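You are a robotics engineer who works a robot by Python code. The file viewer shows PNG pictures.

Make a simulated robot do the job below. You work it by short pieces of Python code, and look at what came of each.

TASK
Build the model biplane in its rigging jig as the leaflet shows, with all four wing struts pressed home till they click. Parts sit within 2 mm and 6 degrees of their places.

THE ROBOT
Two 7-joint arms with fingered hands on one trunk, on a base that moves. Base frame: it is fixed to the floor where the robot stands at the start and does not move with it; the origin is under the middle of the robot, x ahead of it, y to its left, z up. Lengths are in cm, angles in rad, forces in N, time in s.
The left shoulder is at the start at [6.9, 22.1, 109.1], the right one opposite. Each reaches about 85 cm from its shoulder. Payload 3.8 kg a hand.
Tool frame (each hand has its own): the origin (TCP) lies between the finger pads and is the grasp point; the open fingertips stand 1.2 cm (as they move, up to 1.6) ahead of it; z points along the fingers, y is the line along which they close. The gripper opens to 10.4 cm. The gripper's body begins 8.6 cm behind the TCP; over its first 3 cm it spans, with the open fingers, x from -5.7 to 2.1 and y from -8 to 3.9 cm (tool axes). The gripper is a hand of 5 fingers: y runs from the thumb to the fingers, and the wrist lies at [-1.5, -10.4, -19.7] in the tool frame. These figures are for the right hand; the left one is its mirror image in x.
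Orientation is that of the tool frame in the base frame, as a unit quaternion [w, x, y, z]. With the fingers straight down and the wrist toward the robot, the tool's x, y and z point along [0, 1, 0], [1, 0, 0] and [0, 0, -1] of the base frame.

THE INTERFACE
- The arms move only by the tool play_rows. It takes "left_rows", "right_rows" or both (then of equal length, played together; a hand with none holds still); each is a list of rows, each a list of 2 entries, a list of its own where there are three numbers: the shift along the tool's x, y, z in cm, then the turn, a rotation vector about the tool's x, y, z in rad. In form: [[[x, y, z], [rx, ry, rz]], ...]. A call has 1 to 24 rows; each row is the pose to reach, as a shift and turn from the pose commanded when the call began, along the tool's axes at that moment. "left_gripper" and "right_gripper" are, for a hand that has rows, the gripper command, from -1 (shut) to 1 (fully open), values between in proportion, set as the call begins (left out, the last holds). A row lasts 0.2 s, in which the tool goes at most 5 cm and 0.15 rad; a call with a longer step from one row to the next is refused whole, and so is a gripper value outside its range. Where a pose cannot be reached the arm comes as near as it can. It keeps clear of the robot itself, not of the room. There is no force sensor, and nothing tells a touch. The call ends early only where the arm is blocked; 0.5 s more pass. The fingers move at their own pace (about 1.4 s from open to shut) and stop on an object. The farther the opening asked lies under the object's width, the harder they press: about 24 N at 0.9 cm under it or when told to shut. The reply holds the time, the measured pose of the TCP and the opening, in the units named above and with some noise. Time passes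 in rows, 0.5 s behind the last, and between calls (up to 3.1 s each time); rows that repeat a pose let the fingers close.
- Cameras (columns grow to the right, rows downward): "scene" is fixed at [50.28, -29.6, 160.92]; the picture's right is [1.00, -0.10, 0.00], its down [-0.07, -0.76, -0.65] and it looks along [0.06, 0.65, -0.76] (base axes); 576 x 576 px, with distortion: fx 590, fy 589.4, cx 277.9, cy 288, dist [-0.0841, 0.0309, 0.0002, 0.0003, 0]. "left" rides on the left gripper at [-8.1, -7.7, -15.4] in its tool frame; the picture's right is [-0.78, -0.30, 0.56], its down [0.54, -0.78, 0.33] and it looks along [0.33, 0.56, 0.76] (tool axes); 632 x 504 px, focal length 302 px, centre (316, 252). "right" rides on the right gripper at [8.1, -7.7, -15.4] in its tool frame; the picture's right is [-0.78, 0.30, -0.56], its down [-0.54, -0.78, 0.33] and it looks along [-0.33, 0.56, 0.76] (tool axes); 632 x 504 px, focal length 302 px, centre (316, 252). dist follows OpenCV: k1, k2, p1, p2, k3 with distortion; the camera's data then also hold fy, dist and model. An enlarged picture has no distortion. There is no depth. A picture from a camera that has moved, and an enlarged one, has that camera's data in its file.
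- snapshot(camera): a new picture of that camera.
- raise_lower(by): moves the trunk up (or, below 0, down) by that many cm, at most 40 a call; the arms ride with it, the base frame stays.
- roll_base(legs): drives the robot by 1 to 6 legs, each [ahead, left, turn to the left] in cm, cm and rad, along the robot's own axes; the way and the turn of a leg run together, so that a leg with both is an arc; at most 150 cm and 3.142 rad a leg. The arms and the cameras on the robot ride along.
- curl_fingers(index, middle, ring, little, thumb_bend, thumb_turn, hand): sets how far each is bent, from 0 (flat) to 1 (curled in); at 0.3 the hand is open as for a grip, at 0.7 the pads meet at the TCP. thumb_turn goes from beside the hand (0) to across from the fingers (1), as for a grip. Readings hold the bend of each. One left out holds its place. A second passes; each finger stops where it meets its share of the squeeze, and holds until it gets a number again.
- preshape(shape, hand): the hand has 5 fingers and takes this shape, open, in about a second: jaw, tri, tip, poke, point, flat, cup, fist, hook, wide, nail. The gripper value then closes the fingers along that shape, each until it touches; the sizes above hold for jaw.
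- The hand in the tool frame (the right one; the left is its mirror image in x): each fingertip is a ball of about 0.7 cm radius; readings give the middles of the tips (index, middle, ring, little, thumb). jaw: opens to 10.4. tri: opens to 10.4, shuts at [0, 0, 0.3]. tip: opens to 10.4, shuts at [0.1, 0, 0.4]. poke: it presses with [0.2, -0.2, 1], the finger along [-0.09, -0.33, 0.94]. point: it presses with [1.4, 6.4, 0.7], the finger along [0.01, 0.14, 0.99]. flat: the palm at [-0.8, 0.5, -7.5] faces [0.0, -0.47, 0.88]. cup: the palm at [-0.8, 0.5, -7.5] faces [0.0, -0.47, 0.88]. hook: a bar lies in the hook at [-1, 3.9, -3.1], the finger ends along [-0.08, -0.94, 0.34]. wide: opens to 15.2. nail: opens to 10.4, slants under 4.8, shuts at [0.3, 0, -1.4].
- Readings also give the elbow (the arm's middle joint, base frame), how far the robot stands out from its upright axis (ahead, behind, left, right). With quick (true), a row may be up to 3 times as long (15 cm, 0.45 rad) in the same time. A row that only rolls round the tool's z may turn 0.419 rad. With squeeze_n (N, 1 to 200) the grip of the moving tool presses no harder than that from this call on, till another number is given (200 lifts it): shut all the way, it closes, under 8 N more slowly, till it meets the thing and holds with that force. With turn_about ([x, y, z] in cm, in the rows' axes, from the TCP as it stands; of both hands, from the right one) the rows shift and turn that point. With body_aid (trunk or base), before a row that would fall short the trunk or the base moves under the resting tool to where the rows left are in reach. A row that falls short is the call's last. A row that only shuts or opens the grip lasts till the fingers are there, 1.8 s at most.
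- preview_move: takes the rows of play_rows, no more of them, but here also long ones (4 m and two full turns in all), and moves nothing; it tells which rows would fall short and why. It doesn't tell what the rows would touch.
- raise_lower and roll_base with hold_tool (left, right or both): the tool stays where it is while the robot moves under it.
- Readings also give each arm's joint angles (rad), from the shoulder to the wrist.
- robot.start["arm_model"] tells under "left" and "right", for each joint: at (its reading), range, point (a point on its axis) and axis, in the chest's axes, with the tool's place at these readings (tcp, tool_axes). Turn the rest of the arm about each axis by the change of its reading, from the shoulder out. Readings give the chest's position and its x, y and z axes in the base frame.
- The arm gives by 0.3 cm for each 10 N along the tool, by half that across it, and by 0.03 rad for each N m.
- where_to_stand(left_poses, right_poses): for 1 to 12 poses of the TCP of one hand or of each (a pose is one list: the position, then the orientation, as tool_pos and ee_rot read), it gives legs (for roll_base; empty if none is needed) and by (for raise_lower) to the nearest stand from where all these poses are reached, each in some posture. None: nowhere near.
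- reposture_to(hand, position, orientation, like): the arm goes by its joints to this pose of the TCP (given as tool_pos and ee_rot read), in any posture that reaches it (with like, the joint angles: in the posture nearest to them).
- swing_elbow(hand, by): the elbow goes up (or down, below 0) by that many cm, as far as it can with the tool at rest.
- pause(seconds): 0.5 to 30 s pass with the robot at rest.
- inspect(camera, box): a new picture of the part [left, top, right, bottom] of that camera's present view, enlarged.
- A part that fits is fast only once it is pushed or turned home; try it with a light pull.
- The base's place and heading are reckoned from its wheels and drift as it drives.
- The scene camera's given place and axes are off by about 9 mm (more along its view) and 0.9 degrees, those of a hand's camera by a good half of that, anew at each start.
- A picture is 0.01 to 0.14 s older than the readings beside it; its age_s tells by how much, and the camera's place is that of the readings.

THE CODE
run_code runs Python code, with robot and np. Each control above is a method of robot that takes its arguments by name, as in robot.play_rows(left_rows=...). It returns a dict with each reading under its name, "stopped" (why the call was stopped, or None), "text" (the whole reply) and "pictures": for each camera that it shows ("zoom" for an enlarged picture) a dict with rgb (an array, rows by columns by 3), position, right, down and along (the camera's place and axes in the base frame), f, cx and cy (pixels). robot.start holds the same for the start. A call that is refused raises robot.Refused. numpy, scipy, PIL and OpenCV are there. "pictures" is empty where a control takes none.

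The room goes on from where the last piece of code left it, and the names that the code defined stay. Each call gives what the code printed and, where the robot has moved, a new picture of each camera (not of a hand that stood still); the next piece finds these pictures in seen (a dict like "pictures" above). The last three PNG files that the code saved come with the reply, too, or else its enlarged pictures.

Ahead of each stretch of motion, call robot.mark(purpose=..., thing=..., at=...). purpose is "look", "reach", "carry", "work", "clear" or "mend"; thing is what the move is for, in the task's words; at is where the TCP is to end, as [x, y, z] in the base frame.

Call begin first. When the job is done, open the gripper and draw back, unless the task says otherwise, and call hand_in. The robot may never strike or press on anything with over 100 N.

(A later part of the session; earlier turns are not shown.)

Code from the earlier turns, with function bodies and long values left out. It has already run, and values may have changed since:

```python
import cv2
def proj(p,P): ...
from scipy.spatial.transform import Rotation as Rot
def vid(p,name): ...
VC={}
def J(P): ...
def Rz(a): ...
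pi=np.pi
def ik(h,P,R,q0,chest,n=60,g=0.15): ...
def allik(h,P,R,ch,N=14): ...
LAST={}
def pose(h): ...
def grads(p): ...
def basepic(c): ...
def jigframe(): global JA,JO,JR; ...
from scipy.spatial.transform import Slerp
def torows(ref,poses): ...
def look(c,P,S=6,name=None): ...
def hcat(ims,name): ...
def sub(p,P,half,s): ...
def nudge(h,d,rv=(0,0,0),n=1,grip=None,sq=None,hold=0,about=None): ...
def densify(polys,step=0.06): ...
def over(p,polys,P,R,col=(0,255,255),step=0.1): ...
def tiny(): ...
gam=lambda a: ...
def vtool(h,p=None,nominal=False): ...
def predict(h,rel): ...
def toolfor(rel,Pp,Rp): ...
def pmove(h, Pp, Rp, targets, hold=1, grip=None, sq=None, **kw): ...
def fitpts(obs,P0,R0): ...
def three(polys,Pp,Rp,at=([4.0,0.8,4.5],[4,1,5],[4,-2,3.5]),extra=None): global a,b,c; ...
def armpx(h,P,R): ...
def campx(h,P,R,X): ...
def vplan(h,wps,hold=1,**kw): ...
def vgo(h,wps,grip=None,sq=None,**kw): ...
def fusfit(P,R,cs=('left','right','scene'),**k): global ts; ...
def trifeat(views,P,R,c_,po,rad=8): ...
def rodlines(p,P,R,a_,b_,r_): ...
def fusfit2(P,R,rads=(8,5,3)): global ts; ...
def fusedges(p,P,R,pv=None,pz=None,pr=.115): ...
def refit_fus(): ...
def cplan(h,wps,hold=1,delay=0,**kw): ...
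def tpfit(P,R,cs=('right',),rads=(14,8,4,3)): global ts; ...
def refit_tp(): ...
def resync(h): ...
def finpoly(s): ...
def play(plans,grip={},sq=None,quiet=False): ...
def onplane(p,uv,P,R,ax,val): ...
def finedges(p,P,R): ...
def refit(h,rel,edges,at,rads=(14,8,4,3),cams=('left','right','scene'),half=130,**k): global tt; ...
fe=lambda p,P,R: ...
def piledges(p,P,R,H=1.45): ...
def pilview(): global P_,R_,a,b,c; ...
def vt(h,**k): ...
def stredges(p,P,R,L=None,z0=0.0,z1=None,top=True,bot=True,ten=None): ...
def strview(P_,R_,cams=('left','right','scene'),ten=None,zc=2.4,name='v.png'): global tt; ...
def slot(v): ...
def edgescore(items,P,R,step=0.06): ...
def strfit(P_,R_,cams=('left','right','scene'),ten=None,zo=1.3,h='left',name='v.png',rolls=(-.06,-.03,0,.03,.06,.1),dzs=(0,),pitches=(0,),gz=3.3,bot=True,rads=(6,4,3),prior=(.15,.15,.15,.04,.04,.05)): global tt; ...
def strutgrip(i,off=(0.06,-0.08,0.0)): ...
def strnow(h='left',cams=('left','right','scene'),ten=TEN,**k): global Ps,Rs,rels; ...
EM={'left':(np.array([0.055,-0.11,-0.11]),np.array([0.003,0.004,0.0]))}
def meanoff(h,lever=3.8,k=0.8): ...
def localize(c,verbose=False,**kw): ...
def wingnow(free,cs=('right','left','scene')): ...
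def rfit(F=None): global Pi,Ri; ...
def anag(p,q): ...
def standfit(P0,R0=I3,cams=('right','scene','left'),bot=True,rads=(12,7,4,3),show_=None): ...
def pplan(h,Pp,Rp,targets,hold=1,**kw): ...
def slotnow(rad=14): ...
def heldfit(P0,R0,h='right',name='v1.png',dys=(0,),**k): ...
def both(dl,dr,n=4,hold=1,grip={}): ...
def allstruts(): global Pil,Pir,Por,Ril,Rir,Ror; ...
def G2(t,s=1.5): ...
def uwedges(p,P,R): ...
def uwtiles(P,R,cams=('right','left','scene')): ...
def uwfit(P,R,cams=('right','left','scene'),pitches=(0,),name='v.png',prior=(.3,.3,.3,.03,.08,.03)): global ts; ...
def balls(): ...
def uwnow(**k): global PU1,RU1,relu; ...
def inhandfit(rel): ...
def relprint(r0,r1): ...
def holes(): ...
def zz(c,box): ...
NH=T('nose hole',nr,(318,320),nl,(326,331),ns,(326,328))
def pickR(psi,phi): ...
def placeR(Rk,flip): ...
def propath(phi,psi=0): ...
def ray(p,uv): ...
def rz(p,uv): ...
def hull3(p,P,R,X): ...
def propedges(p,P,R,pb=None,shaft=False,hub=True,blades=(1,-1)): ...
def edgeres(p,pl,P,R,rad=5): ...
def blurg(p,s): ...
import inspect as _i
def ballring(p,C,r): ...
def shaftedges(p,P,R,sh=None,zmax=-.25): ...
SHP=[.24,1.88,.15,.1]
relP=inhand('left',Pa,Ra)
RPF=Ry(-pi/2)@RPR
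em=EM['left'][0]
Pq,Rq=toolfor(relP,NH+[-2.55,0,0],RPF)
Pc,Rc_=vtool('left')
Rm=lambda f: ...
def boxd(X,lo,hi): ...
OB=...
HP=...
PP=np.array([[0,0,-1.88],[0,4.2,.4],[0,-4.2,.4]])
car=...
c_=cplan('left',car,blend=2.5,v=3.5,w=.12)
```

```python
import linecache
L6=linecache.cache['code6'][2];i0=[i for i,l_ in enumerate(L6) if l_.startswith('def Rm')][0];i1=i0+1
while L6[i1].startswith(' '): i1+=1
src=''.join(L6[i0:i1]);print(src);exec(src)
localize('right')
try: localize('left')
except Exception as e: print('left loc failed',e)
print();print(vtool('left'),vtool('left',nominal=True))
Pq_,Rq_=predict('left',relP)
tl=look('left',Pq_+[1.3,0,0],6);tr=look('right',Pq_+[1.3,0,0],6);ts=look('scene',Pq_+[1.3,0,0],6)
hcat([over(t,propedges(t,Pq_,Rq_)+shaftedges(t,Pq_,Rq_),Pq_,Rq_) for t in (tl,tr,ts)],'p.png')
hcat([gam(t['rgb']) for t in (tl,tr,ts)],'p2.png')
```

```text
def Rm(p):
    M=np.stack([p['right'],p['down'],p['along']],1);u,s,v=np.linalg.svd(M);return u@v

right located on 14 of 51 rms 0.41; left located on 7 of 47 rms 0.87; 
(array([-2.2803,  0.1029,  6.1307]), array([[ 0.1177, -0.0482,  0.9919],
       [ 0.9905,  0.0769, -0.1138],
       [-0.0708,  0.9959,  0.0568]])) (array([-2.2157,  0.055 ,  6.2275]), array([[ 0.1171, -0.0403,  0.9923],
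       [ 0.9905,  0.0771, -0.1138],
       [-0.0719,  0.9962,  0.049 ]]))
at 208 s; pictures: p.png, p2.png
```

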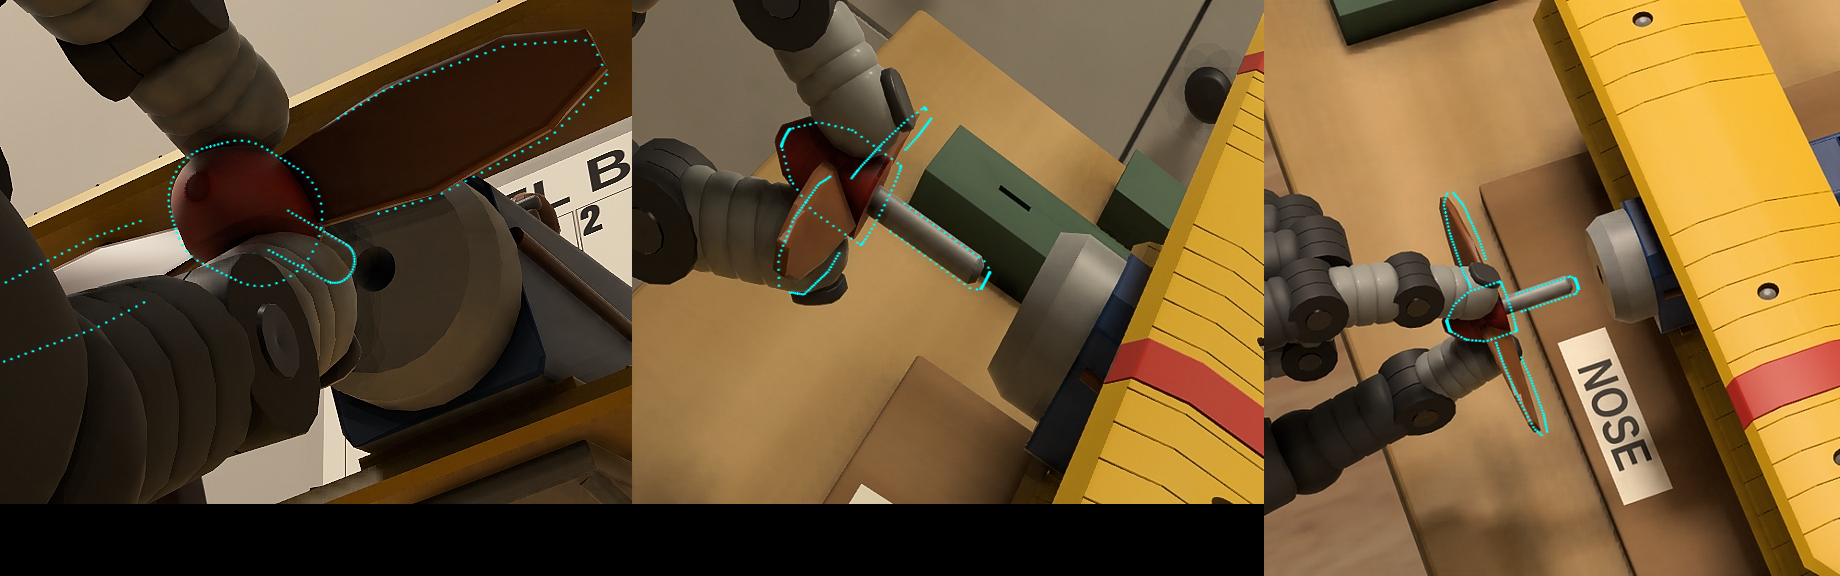

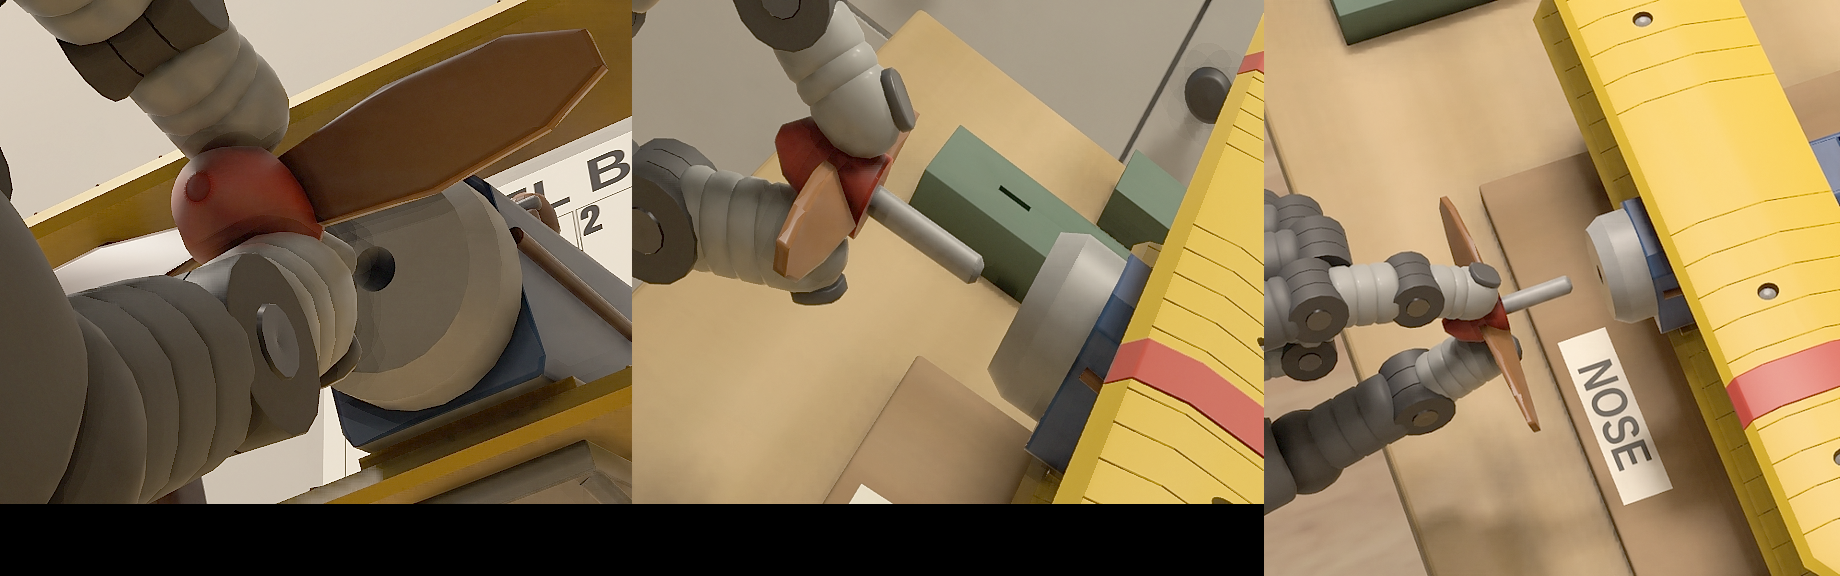

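```python
CW=[1.24,1.6,.36,1.1,.27]
def circ(r,u,a0=0,a1=2*pi,n=49):
    a=np.linspace(a0,a1,n);return np.stack([np.full(n,u),r*np.cos(a),r*np.sin(a)],1)
def cowledges(p,P,R,cw=None,hole=True,face=False):
    r0,r1,u1,u2,rh=CW if cw is None else cw
    H_=hull3(p,P,R,np.vstack([circ(r0,0)[:-1],circ(r1,u1)[:-1],circ(r1,u2)[:-1]]));out=[];cur=[]
    for A_,B_ in zip(H_[:-1],H_[1:]):
        if A_[0]>u2-1e-6 and B_[0]>u2-1e-6:
            if cur: out.append(np.array(cur));cur=[]
            continue
        if not cur: cur=[A_]
        cur.append(B_)
    if cur: out.append(np.array(cur))
    if hole: out.append(circ(rh,0))
    if face: out.append(circ(r0,0))
    return out
RF=Rz(-.006)
ims=[sub(tl,NH,170,600/340),sub(tr,NH+[.3,0,0],130,600/260),sub(ts,NH+[.3,0,0],75,4)]
hcat([over(dict(s_,rgb=gam(s_['rgb'])),cowledges(s_,NH,RF,face=True),NH,RF,step=.06) for s_ in ims],'p.png')
hcat([gam(s_['rgb']) for s_ in ims],'p2.png')
```

```text
at 208 s; pictures: p.png, p2.png
```

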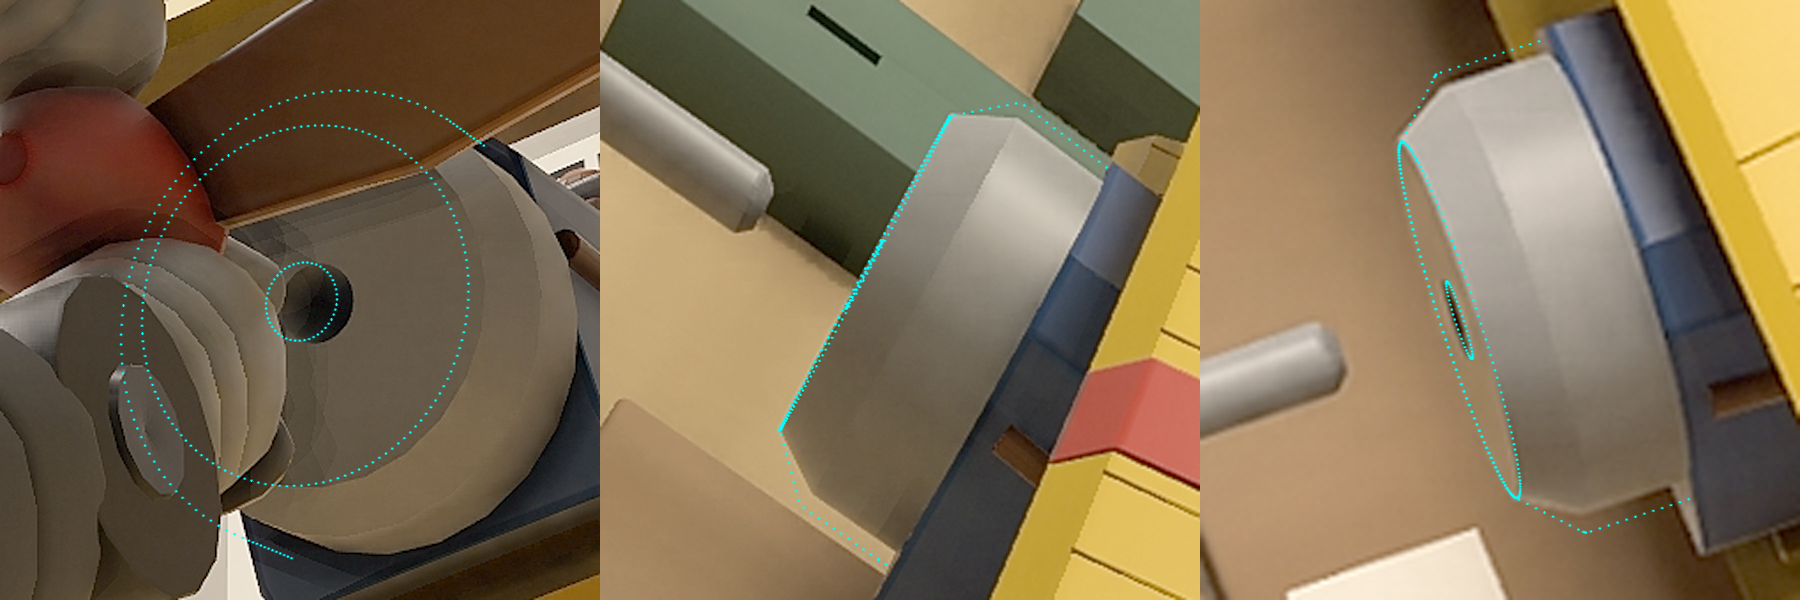

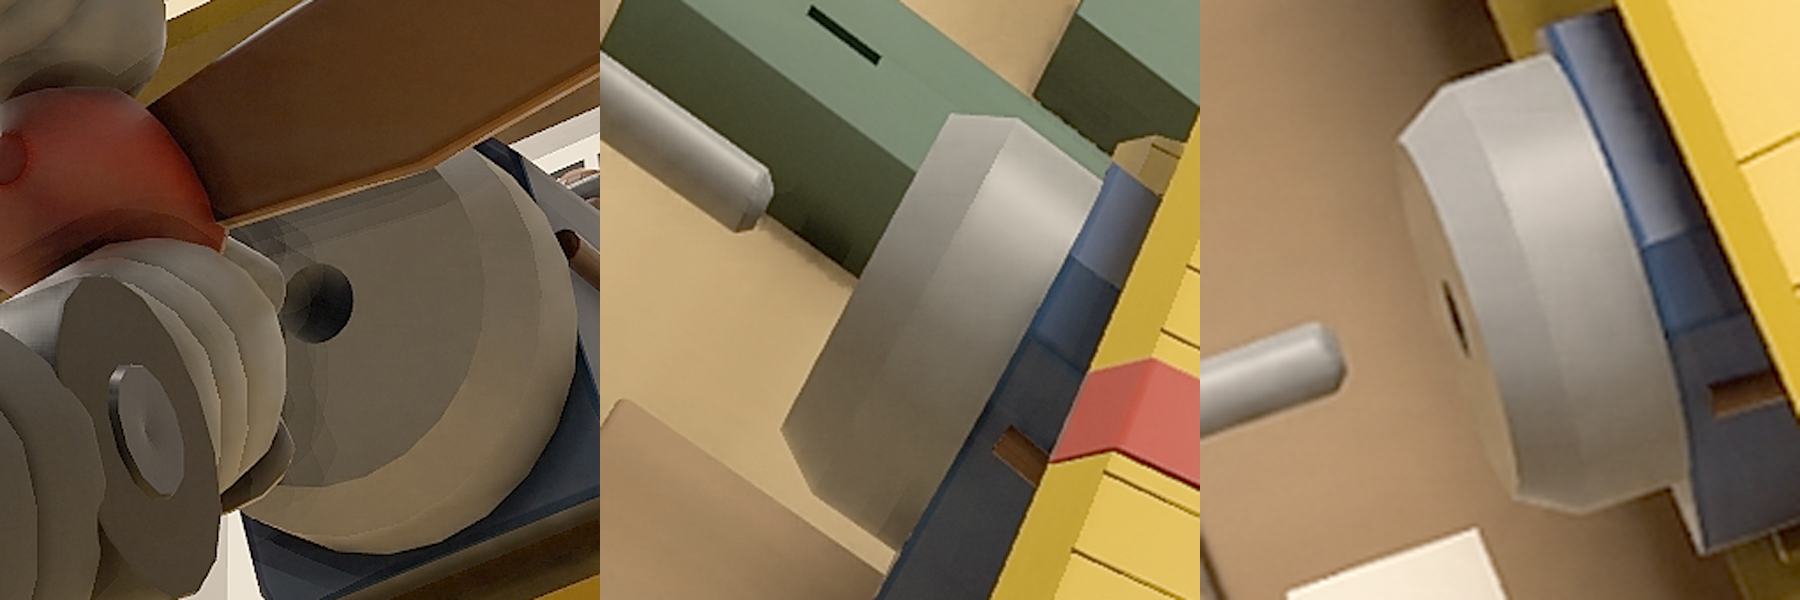

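```python
CW=[1.245,1.48,.4,1.05,.28]
def jointfit(items,parts,camprior,rads=(12,8,4,3),step=.04,verbose=True):
    # items: (cam name, picture, part index, polylines, weight); parts: [(P,R,prior6)]
    cams=list(camprior);npart=len(parts);x=np.zeros(6*npart+3*len(cams))
    pri=np.concatenate([np.array(p[2],float) for p in parts]+[np.full(3,camprior[c]) for c in cams])
    D=[(cams.index(c),p,k,w_)+densify(pl,step) for c,p,k,pl,w_ in items]
    def place(x,ci,k,X):
        P0,R0,_=parts[k];y=x[6*k:6*k+6];d=x[6*npart+3*ci:6*npart+3*ci+3]
        return JO+(P0+y[:3]-d+X@(Rot.from_rotvec(y[3:]).as_matrix()@R0).T)@JR.T
    for rad in rads:
        M=[]
        for ci,p,k,w_,X,Tn in D:
            gx,gy=grads(p);uv=proj(p,place(x,ci,k,X));t=proj(p,place(x,ci,k,X+Tn*0.01))-uv;t/=np.linalg.norm(t,axis=1)[:,None];n=np.stack([-t[:,1],t[:,0]],1)
            H_,W_=gx.shape[:2];ok=(uv[:,0]>rad+3)&(uv[:,0]<W_-rad-3)&(uv[:,1]>rad+3)&(uv[:,1]<H_-rad-3)
            if not ok.any(): continue
            X,uv,n,t=X[ok],uv[ok],n[ok],t[ok];s=np.arange(-rad,rad+.01,.25);sc=0
            for o_ in(-1.5,0,1.5):
                g=(uv[:,None]+s[None,:,None]*n[:,None]+o_*t[:,None]).astype(np.float32)
                GX=cv2.remap(gx,g[...,0],g[...,1],cv2.INTER_CUBIC);GY=cv2.remap(gy,g[...,0],g[...,1],cv2.INTER_CUBIC)
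                sc=sc+np.maximum(np.linalg.norm(GX*n[:,0,None,None]+GY*n[:,1,None,None],axis=2)-np.linalg.norm(GX*t[:,0,None,None]+GY*t[:,1,None,None],axis=2),0)/3
            i=(sc*(1-0.5*(s/rad)**2)).argmax(1);a=np.arange(len(i))
            for _ in range(3):
                up,dn=sc[a,np.minimum(i+1,len(s)-1)],sc[a,np.maximum(i-1,0)];i=np.clip(i+np.sign(up-dn).astype(int)*(np.maximum(up,dn)>sc[a,i]),0,len(s)-1)
            wgt=w_*np.clip(sc[a,i]/0.03,0,1)*((i>0)&(i<len(s)-1))
            M.append((ci,p,k,X,uv+s[i,None]*n,n,wgt))
        def fr(x):
            r=[]
            for ci,p,k,X,q,n,wgt in M:
                e=((proj(p,place(x,ci,k,X))-q)*n).sum(1);c=max(1.0,rad/4);r.append(0.5*wgt*e/np.sqrt(1+(e/c)**2))
            return np.concatenate(r+[x/pri])
        s_=least_squares(fr,x,x_scale=np.minimum(pri*5,1));x=s_.x
    out=[(parts[k][0]+x[6*k:6*k+3],Rot.from_rotvec(x[6*k+3:6*k+6]).as_matrix()@parts[k][1]) for k in range(npart)]
    sh={c:x[6*npart+3*i:6*npart+3*i+3] for i,c in enumerate(cams)}
    if verbose: print('inl',[round(float(((np.abs(((proj(p,place(x,ci,k,X))-q)*n).sum(1))<1.2)&(w_>.1)).mean()),2) for ci,p,k,X,q,n,w_ in M],{c:v.round(3) for c,v in sh.items()})
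    return out,sh
def shifted(p,d): return dict(p,position=p['position']+JR@d)
def nosefit(Pq_,Rq_,lsh=np.zeros(3),N0=None,rads=(8,5,3,3),useleft=True,name='p.png',lp=.2):
    N0=NH if N0 is None else N0;mid=(Pq_+N0)/2
    tl=shifted(look('left',mid,6),lsh);tr=look('right',mid,6);ts=look('scene',mid,6)
    tl['rgb']=gam(tl['rgb'])
    Lv=min(SHP[1],(N0-Pq_)[0]-.05)
    def shf(t,zm):
        pl=shaftedges(t,Pq_,Rq_,None,zm)
        if Lv>=SHP[1]: return pl
        C=(J(t['position'])-Pq_)@Rq_;d=C[:2]/np.linalg.norm(C[:2]);e=np.array([-d[1],d[0]])
        return [np.array([[*(s_*SHP[0]*e),-.08],[*(s_*SHP[0]*e),-max(Lv,.2)]]) for s_ in(1,-1)]
    it=[('right',tr,0,shf(tr,-.15),2),('scene',ts,0,shf(ts,-.15),2),('right',tr,0,propedges(tr,Pq_,Rq_,hub=False),.5),('scene',ts,0,propedges(ts,Pq_,Rq_,hub=False),.5),
        ('right',tr,1,cowledges(tr,N0,RF,hole=False),1),('scene',ts,1,cowledges(ts,N0,RF,hole=False),1)]
    if useleft: it+=[('left',tl,0,propedges(tl,Pq_,Rq_,hub=False,blades=(1,)),.4),('left',tl,1,[circ(CW[4],0)],2),('left',tl,1,[circ(CW[0],0,pi*.95,pi*1.7)],.7)]
    (pp,cw),sh=jointfit(it,[(Pq_,Rq_,(.2,.2,.2,.08,.08,.08)),(N0,RF,(.1,.1,.1,1e-4,.01,.01))],{'left':lp,'right':.005,'scene':.005},rads=rads)
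    P_,R_=pp;ax=-R_[:,2];tip=P_+ax*SHP[1]
    print('hub',P_.round(3),'axis',ax.round(4),'roll',round(float(np.arcsin(R_[2,1])),4),'| nose',cw[0].round(3),'axis',cw[1][:,0].round(4))
    print('tip-hole',(tip-cw[0]).round(3),' hub-hole',(P_-cw[0]).round(3))
    ims=[]
    for c,t,half in (('left',tl,200),('right',tr,170),('scene',ts,110)):
        s_=sub(shifted(t,sh[c]),(P_+cw[0])/2,half,600/(2*half))
        if c!='left': s_['rgb']=gam(s_['rgb'])
        s_['rgb']=np.array(over(s_,propedges(s_,P_,R_,hub=False)+shaftedges(s_,P_,R_,None,-.02),P_,R_,step=.08))
        ims.append(over(s_,cowledges(s_,*cw,face=c=='left'),*cw,col=(255,0,255),step=.08))
    hcat(ims,name)
    return pp,cw,lsh+sh['left']
pp,cw,lsh=nosefit(Pq_+[-.1,.05,.03],Rq_,lsh=np.array([0,.1,0]),rads=(12,8,5,3,3))
```

```text
inl [1.0, 0.96, 0.39, 0.49, 1.0, 0.75, 0.8, 0.77, 0.94] {'left': array([-0.239, -0.062, -0.029]), 'right': array([-0.001,  0.001,  0.001]), 'scene': array([ 0.001, -0.001, -0.001])}
hub [-1.293  0.117  6.054] axis [0.9999 0.0018 0.012 ] roll -0.0459 | nose [1.365 0.015 6.172] axis [ 1.     -0.0023  0.0009]
tip-hole [-0.779  0.106 -0.095]  hub-hole [-2.659  0.103 -0.118]
Traceback (most recent call last):
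  File "code214", line 62, in <module>
    pp,cw,lsh=nosefit(Pq_+[-.1,.05,.03],Rq_,lsh=np.array([0,.1,0]),rads=(12,8,5,3,3))
              ~~~~~~~^^^^^^^^^^^^^^^^^^^^^^^^^^^^^^^^^^^^^^^^^^^^^^^^^^^^^^^^^^^^^^^^
  File "code214", line 59, in nosefit
    ims.append(over(s_,cowledges(s_,*cw,face=c=='left'),*cw,col=(255,0,255),step=.08))
               ~~~~^^^^^^^^^^^^^^^^^^^^^^^^^^^^^^^^^^^^^^^^^^^^^^^^^^^^^^^^^^^^^^^^^^
  File "code27", line 46, in over
    if abs(x)<9999 and abs(y)<9999: cv2.circle(im,(int(round(x*8)),int(round(y*8))),5,col,-1,cv2.LINE_AA,3)
                                    ~~~~~~~~~~^^^^^^^^^^^^^^^^^^^^^^^^^^^^^^^^^^^^^^^^^^^^^^^^^^^^^^^^^^^^^
cv2.error: OpenCV(4.12.0) :-1: error: (-5:Bad argument) in function 'circle'
> Overload resolution failed:
>  - img data type = object is not supported
>  - Expected Ptr<cv::UMat> for argument 'img'
at 208 s; pictures: 5105_zoom.png, 5107_zoom.png, 5109_zoom.png
```

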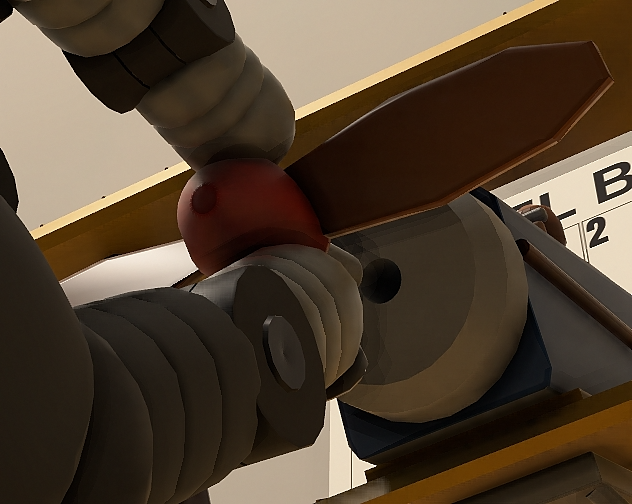

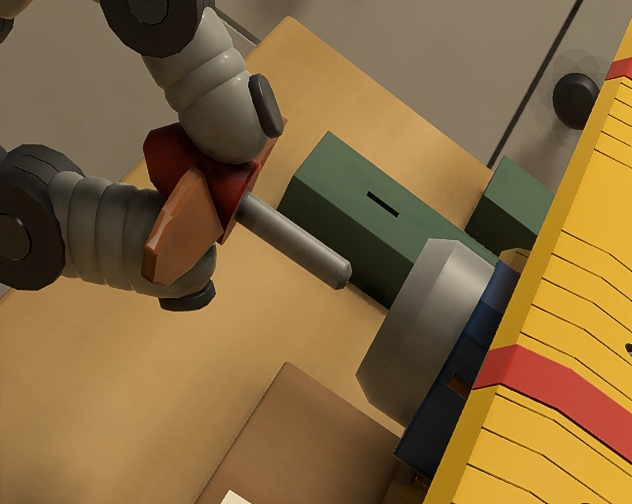

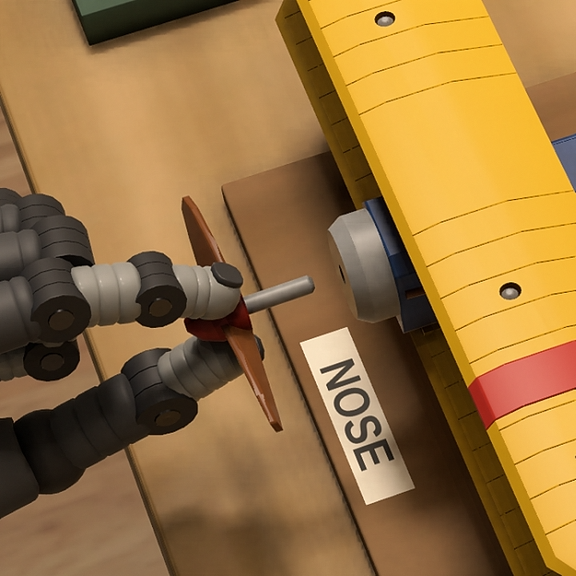

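```python
src=_i.getsource(nosefit).replace("s_['rgb']=np.array(over(s_,propedges(s_,P_,R_,hub=False)+shaftedges(s_,P_,R_,None,-.02),P_,R_,step=.08))","s_=over(s_,propedges(s_,P_,R_,hub=False)+shaftedges(s_,P_,R_,None,-.02),P_,R_,step=.08)")
NOSESRC=src;exec(src)
pp,cw,lsh=nosefit(Pq_+[-.1,.05,.03],Rq_,lsh=np.array([0,.1,0]),rads=(12,8,5,3,3))
pp2,cw2,_=nosefit(pp[0],pp[1],lsh=lsh,useleft=False,name='p2.png')
pp,cw,lsh=nosefit(pp[0],pp[1],lsh=lsh)
```

```text
inl [1.0, 0.96, 0.41, 0.46, 1.0, 0.76, 0.82, 0.79, 0.95] {'left': array([-0.243, -0.062, -0.031]), 'right': array([-0.002,  0.001,  0.   ]), 'scene': array([ 0.002, -0.001, -0.   ])}
hub [-1.294  0.119  6.051] axis [0.9999 0.0018 0.0127] roll -0.0468 | nose [1.365 0.015 6.172] axis [ 1.     -0.0024  0.0009]
tip-hole [-0.779  0.107 -0.096]  hub-hole [-2.659  0.103 -0.12 ]
inl [1.0, 0.96, 0.39, 0.47, 1.0, 0.74] {'left': array([ 0., -0.,  0.]), 'right': array([-0.001,  0.001,  0.001]), 'scene': array([ 0.001, -0.001, -0.001])}
hub [-1.293  0.125  6.043] axis [0.9999 0.0017 0.0146] roll -0.0369 | nose [1.365 0.007 6.176] axis [ 1.     -0.0018  0.0009]
tip-hole [-0.779  0.121 -0.106]  hub-hole [-2.658  0.118 -0.133]
inl [1.0, 0.96, 0.4, 0.49, 1.0, 0.74, 0.7, 0.85, 0.96] {'left': array([-0.048, -0.007, -0.031]), 'right': array([-0.002,  0.001,  0.001]), 'scene': array([ 0.002, -0.001, -0.001])}
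hub [-1.294  0.117  6.054] axis [0.9999 0.0018 0.0119] roll -0.0429 | nose [1.366 0.024 6.16 ] axis [ 1.     -0.0028  0.0018]
tip-hole [-0.78   0.096 -0.084]  hub-hole [-2.66   0.093 -0.106]
at 208 s; pictures: p2.png, p.png
```

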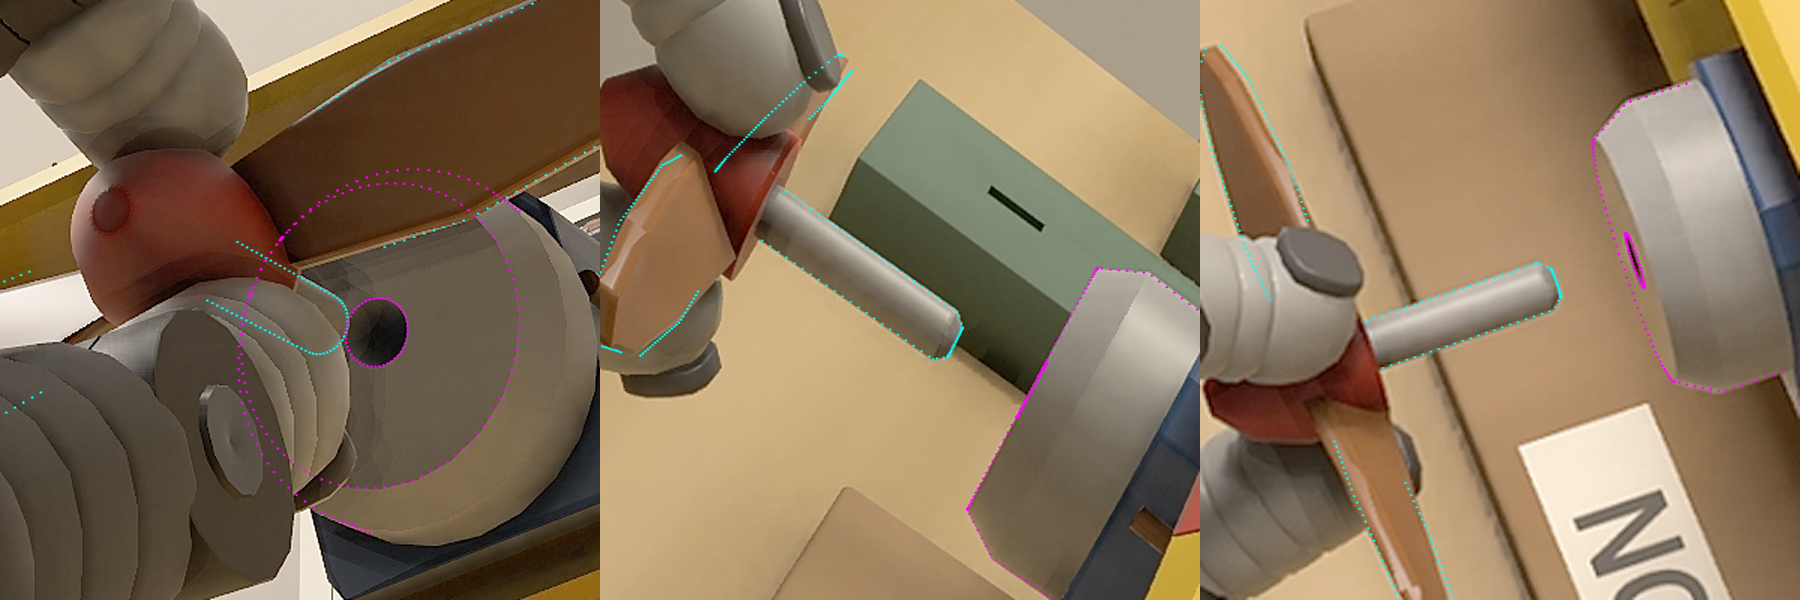

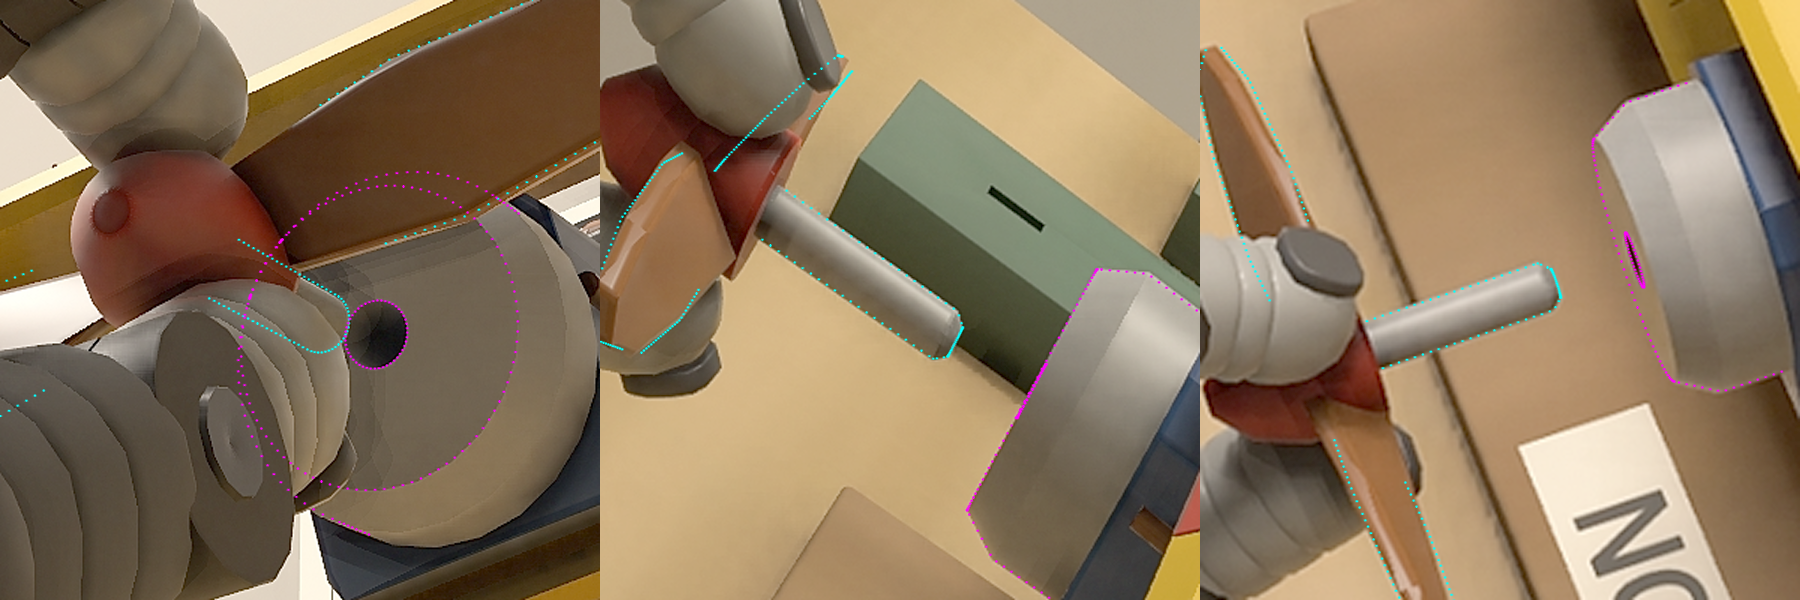

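```python
print(np.array(LAST['left_fingertips'])[[0,4]])
NH2=np.array([1.365,0.012,6.17])
RPF2=Rz(-.003)@RPF
rv_=Rot.from_matrix(RPF2@pp[1].T).as_rotvec();print(rv_)
d_=NH2+[-2.28,0,0]-pp[0];print(d_)
nudge('left',d_,rv_,n=2,about=pp[0])
localize('right')
VC[vid(basepic('left'),'left')]=np.zeros(6)
pp,cw,lsh=nosefit(NH2+[-2.28,0,0],RPF2,lsh=np.zeros(3),N0=NH2,useleft=False,rads=(14,8,5,3,3))
print(np.array(LAST['left_fingertips'])[[0,4]])
```

```text
[[-0.19  1.17  0.36]
 [-0.12 -1.35  0.27]]
[ 0.0429  0.0118 -0.0045]
[ 0.3793 -0.1049  0.1157]
left J [-2.085  0.078  6.353] yaw 2.3346 z [ 0.9923 -0.119   0.0334] w 0.81 q [0.649, 0.494, -1.557, 1.923, -1.817, -1.51, 1.812] t 209.1
   rows 2 meas-cmd [-0.127  0.028 -0.132] [0.0048 0.0056 0.0013]
right located on 19 of 51 rms 0.6; inl [1.0, 0.94, 0.35, 0.48, 1.0, 0.82] {'left': array([ 0.,  0., -0.]), 'right': array([-0.004,  0.   , -0.   ]), 'scene': array([ 0.004, -0.   , -0.   ])}
hub [-0.95   0.093  6.232] axis [1.     0.0007 0.0012] roll 0.0001 | nose [1.368 0.019 6.164] axis [ 1.     -0.0012  0.0002]
tip-hole [-0.439  0.075  0.069]  hub-hole [-2.319  0.074  0.067]
[[-0.19  1.17  0.36]
 [-0.12 -1.35  0.27]]
at 209 s; pictures: scene, left, p.png
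```

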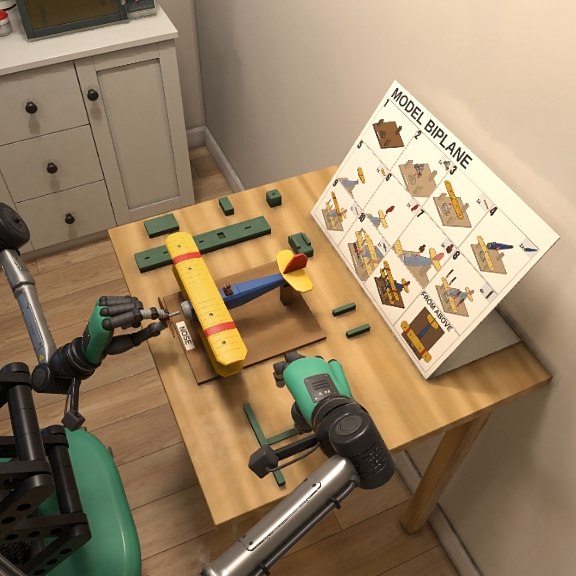

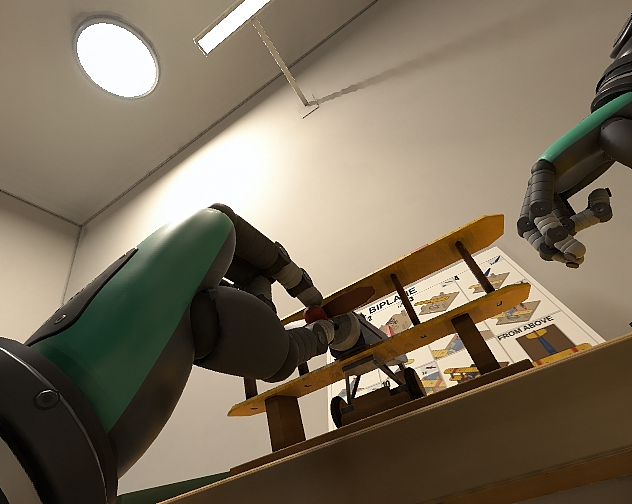

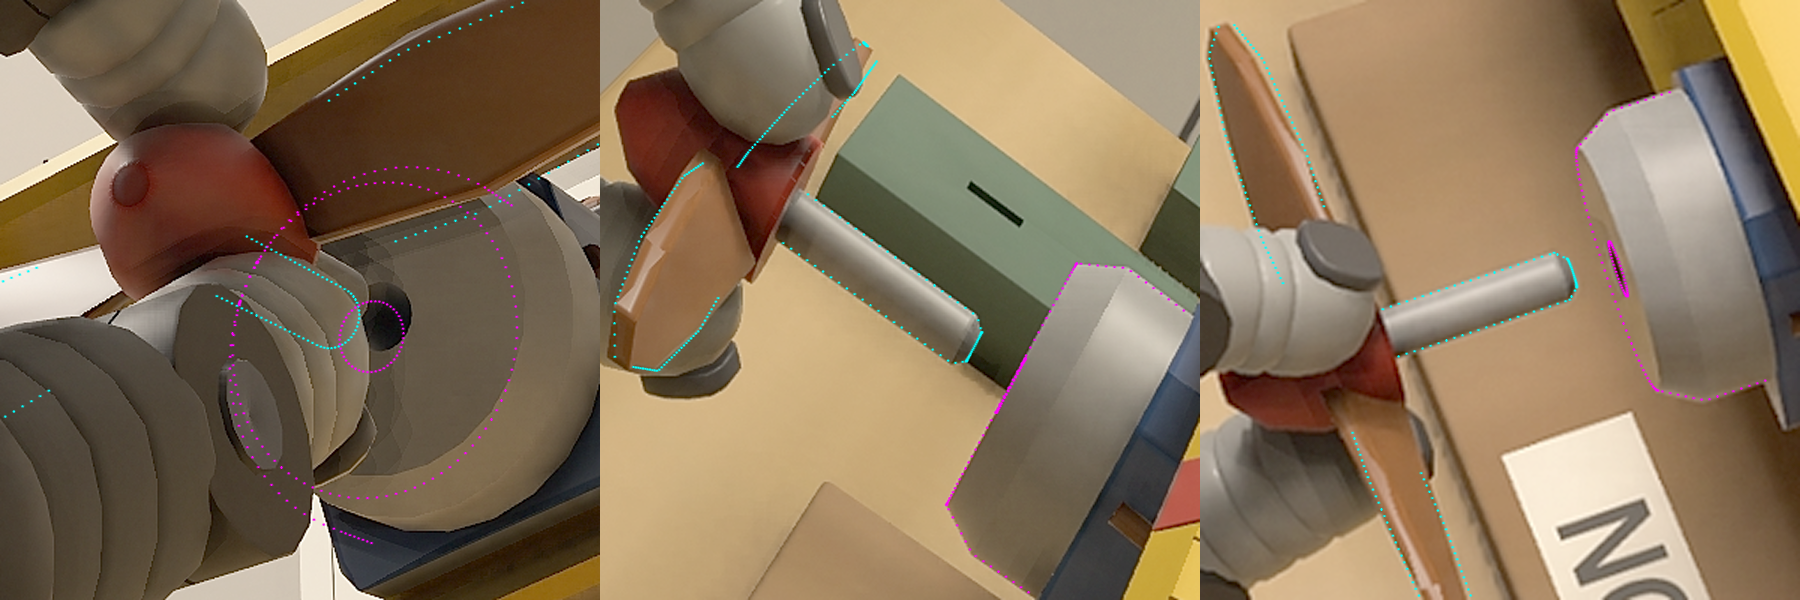

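```python
d_=np.array([.33,-.07,-.07])
nudge('left',d_)
localize('right')
VC[vid(basepic('left'),'left')]=np.zeros(6)
pp,cw,lsh=nosefit(pp[0]+d_,pp[1],lsh=np.array([0,0.05,-.15]),N0=NH2,useleft=False,rads=(10,5,3,3))
```

```text
left J [-1.642  0.08   6.533] yaw 2.3366 z [ 0.9928 -0.115   0.0334] w 0.81 q [0.653, 0.49, -1.552, 1.916, -1.812, -1.506, 1.819] t 209.7
   rows 1 meas-cmd [-0.015  0.1    0.116] [0.0047 0.0056 0.0052]
right located on 15 of 51 rms 0.64; inl [0.95, 0.94, 0.26, 0.4, 1.0, 0.7] {'left': array([-0., -0., -0.]), 'right': array([0.005, 0.001, 0.002]), 'scene': array([-0.005, -0.001, -0.002])}
hub [-0.519  0.073  6.199] axis [ 0.9996 -0.0174  0.0237] roll 0.0044 | nose [1.369 0.02  6.166] axis [1.     0.0002 0.0008]
tip-hole [-0.009  0.02   0.078]  hub-hole [-1.888  0.053  0.033]
at 210 s; pictures: scene, left, p.png
```

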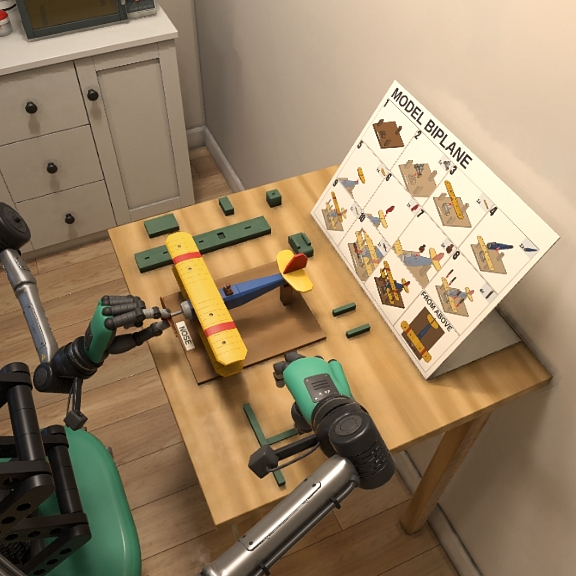

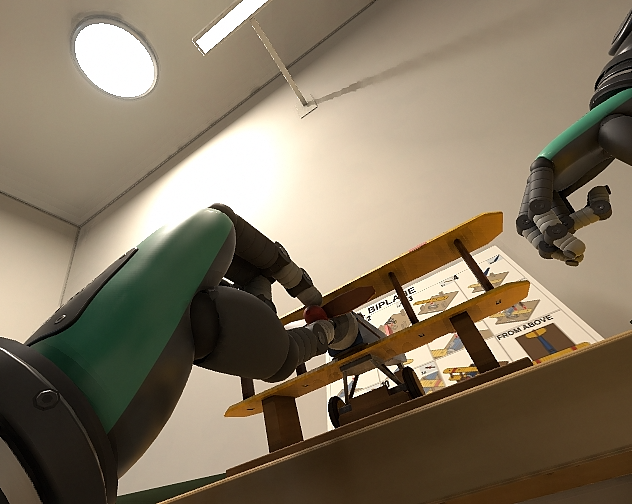

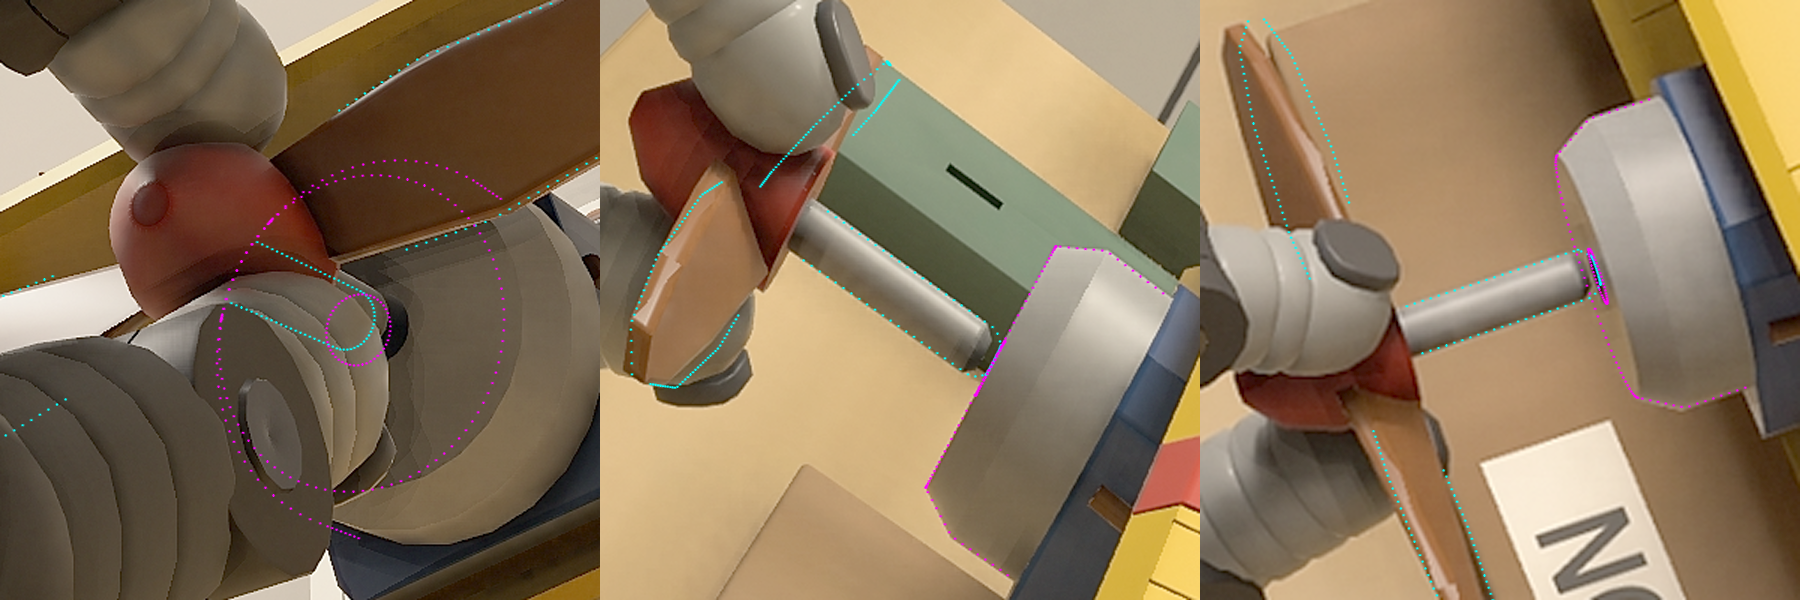

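```python
pp,cw,lsh=nosefit(np.array([-.65,.05,6.2]),RPF2,lsh=np.array([0,0.05,-.15]),N0=NH2,useleft=False,rads=(3,3,3),name='p2.png')
pp,cw,lsh=nosefit(pp[0],pp[1],lsh=np.array([-.2,0.05,-.2]),N0=NH2,useleft=False,rads=(3,3))
```

```text
inl [0.94, 0.82, 0.34, 0.59, 1.0, 0.74] {'left': array([-0., -0., -0.]), 'right': array([0.   , 0.001, 0.001]), 'scene': array([-0.   , -0.001, -0.001])}
hub [-0.612  0.053  6.221] axis [1.     0.0023 0.0023] roll 0.0042 | nose [1.366 0.015 6.169] axis [ 1.     -0.0012  0.0012]
tip-hole [-0.097  0.043  0.056]  hub-hole [-1.977  0.039  0.052]
inl [0.96, 0.82, 0.38, 0.55, 1.0, 0.68] {'left': array([ 0., -0., -0.]), 'right': array([0.001, 0.001, 0.001]), 'scene': array([-0.001, -0.001, -0.001])}
hub [-0.612  0.051  6.222] axis [1.     0.0028 0.0024] roll 0.0043 | nose [1.366 0.016 6.167] axis [ 1.     -0.001   0.0011]
tip-hole [-0.098  0.04   0.059]  hub-hole [-1.978  0.035  0.054]
at 210 s; pictures: p2.png, p.png
```

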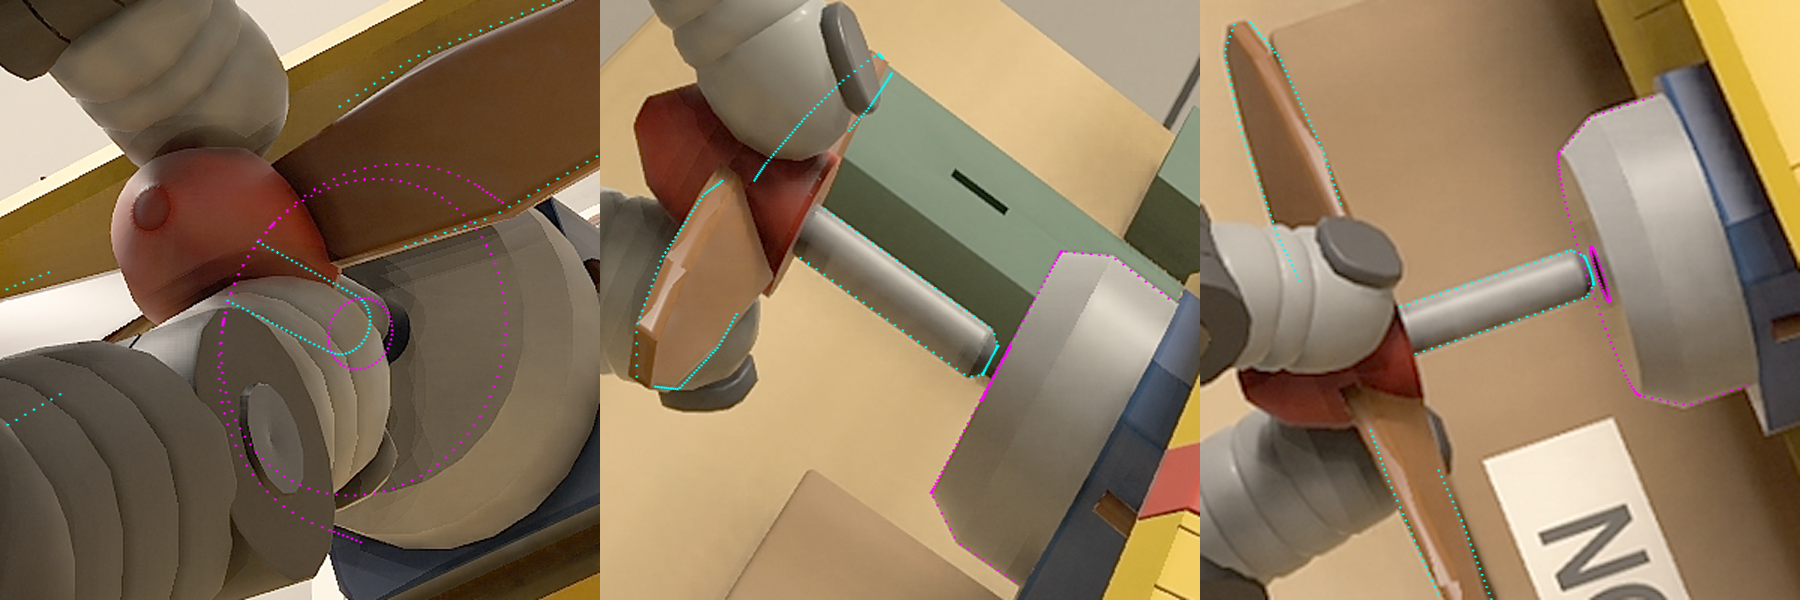

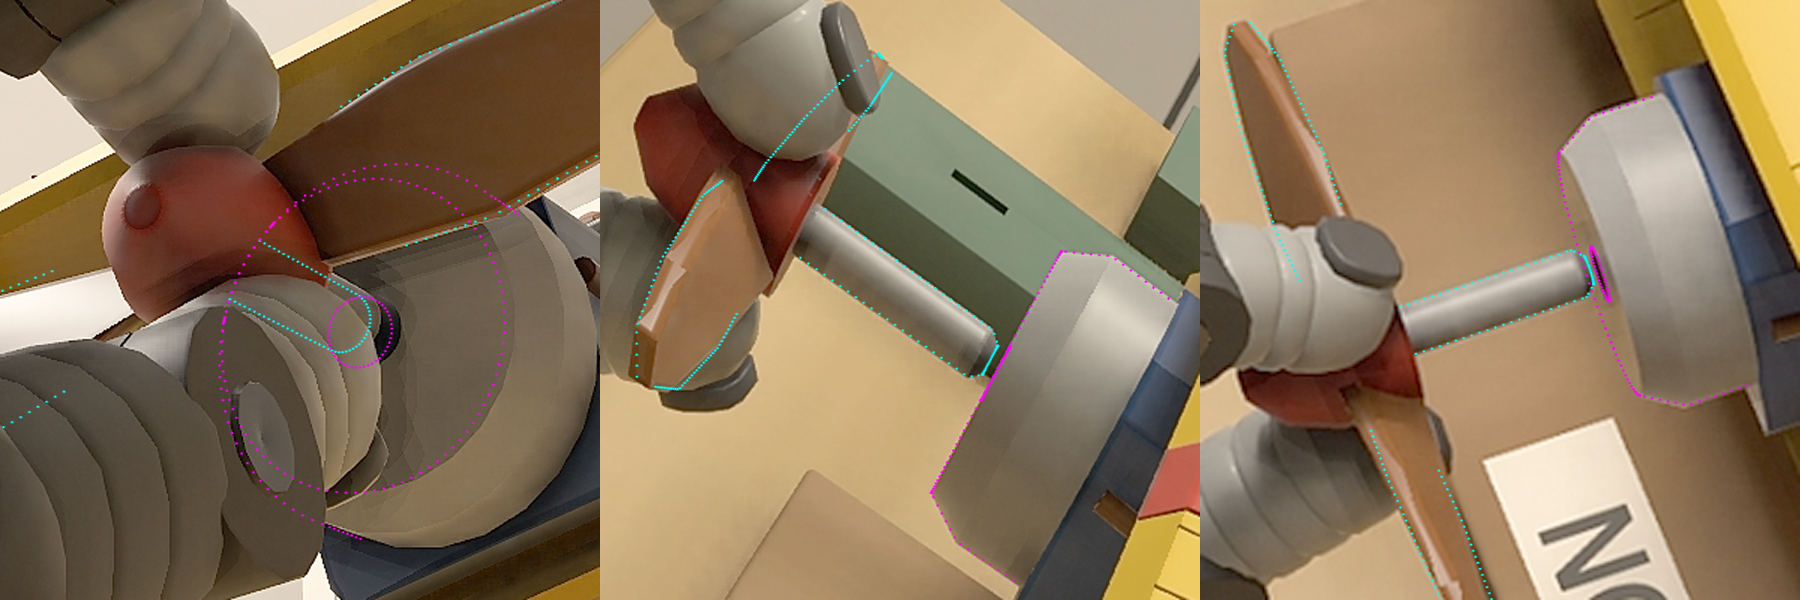

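```python
def steps(h,ds,grip=None,sq=None):
    P,R=pose(h);return play({h:((P,R),[(P+JR@np.array(d,float),R) for d in ds])},{h:grip},sq)
d_=np.array([.5,-.04,-.055])
steps('left',[[.1,-.04,-.055],d_])
localize('right')
VC[vid(basepic('left'),'left')]=np.zeros(6)
pp,cw,lsh=nosefit(pp[0]+d_,pp[1],lsh=np.array([-.2,0.1,-.2]),N0=NH2,useleft=False,rads=(5,3,3))
print(np.array(LAST['left_fingertips'])[[0,4]])
```

```text
left J [-1.098 -0.026  6.253] yaw 2.3603 z [ 0.9925 -0.117   0.0354] w 0.81 q [0.66, 0.483, -1.545, 1.902, -1.803, -1.499, 1.829] t 210.5
   rows 2 meas-cmd [ 0.029  0.038 -0.112] [0.0043 0.0037 0.0033]
right located on 16 of 51 rms 0.43; inl [1.0, 1.0, 0.19, 0.45, 1.0, 0.67] {'left': array([-0., -0., -0.]), 'right': array([-0.002,  0.   ,  0.   ]), 'scene': array([ 0.002, -0.   , -0.   ])}
hub [-0.071 -0.081  6.169] axis [1.     0.0017 0.0053] roll 0.022 | nose [ 1.372 -0.024  6.176] axis [ 1.      0.0009 -0.0009]
tip-hole [ 0.438 -0.054  0.003]  hub-hole [-1.442 -0.057 -0.007]
[[-0.19  1.17  0.36]
 [-0.12 -1.35  0.27]]
at 211 s; pictures: scene, left, p.png
```

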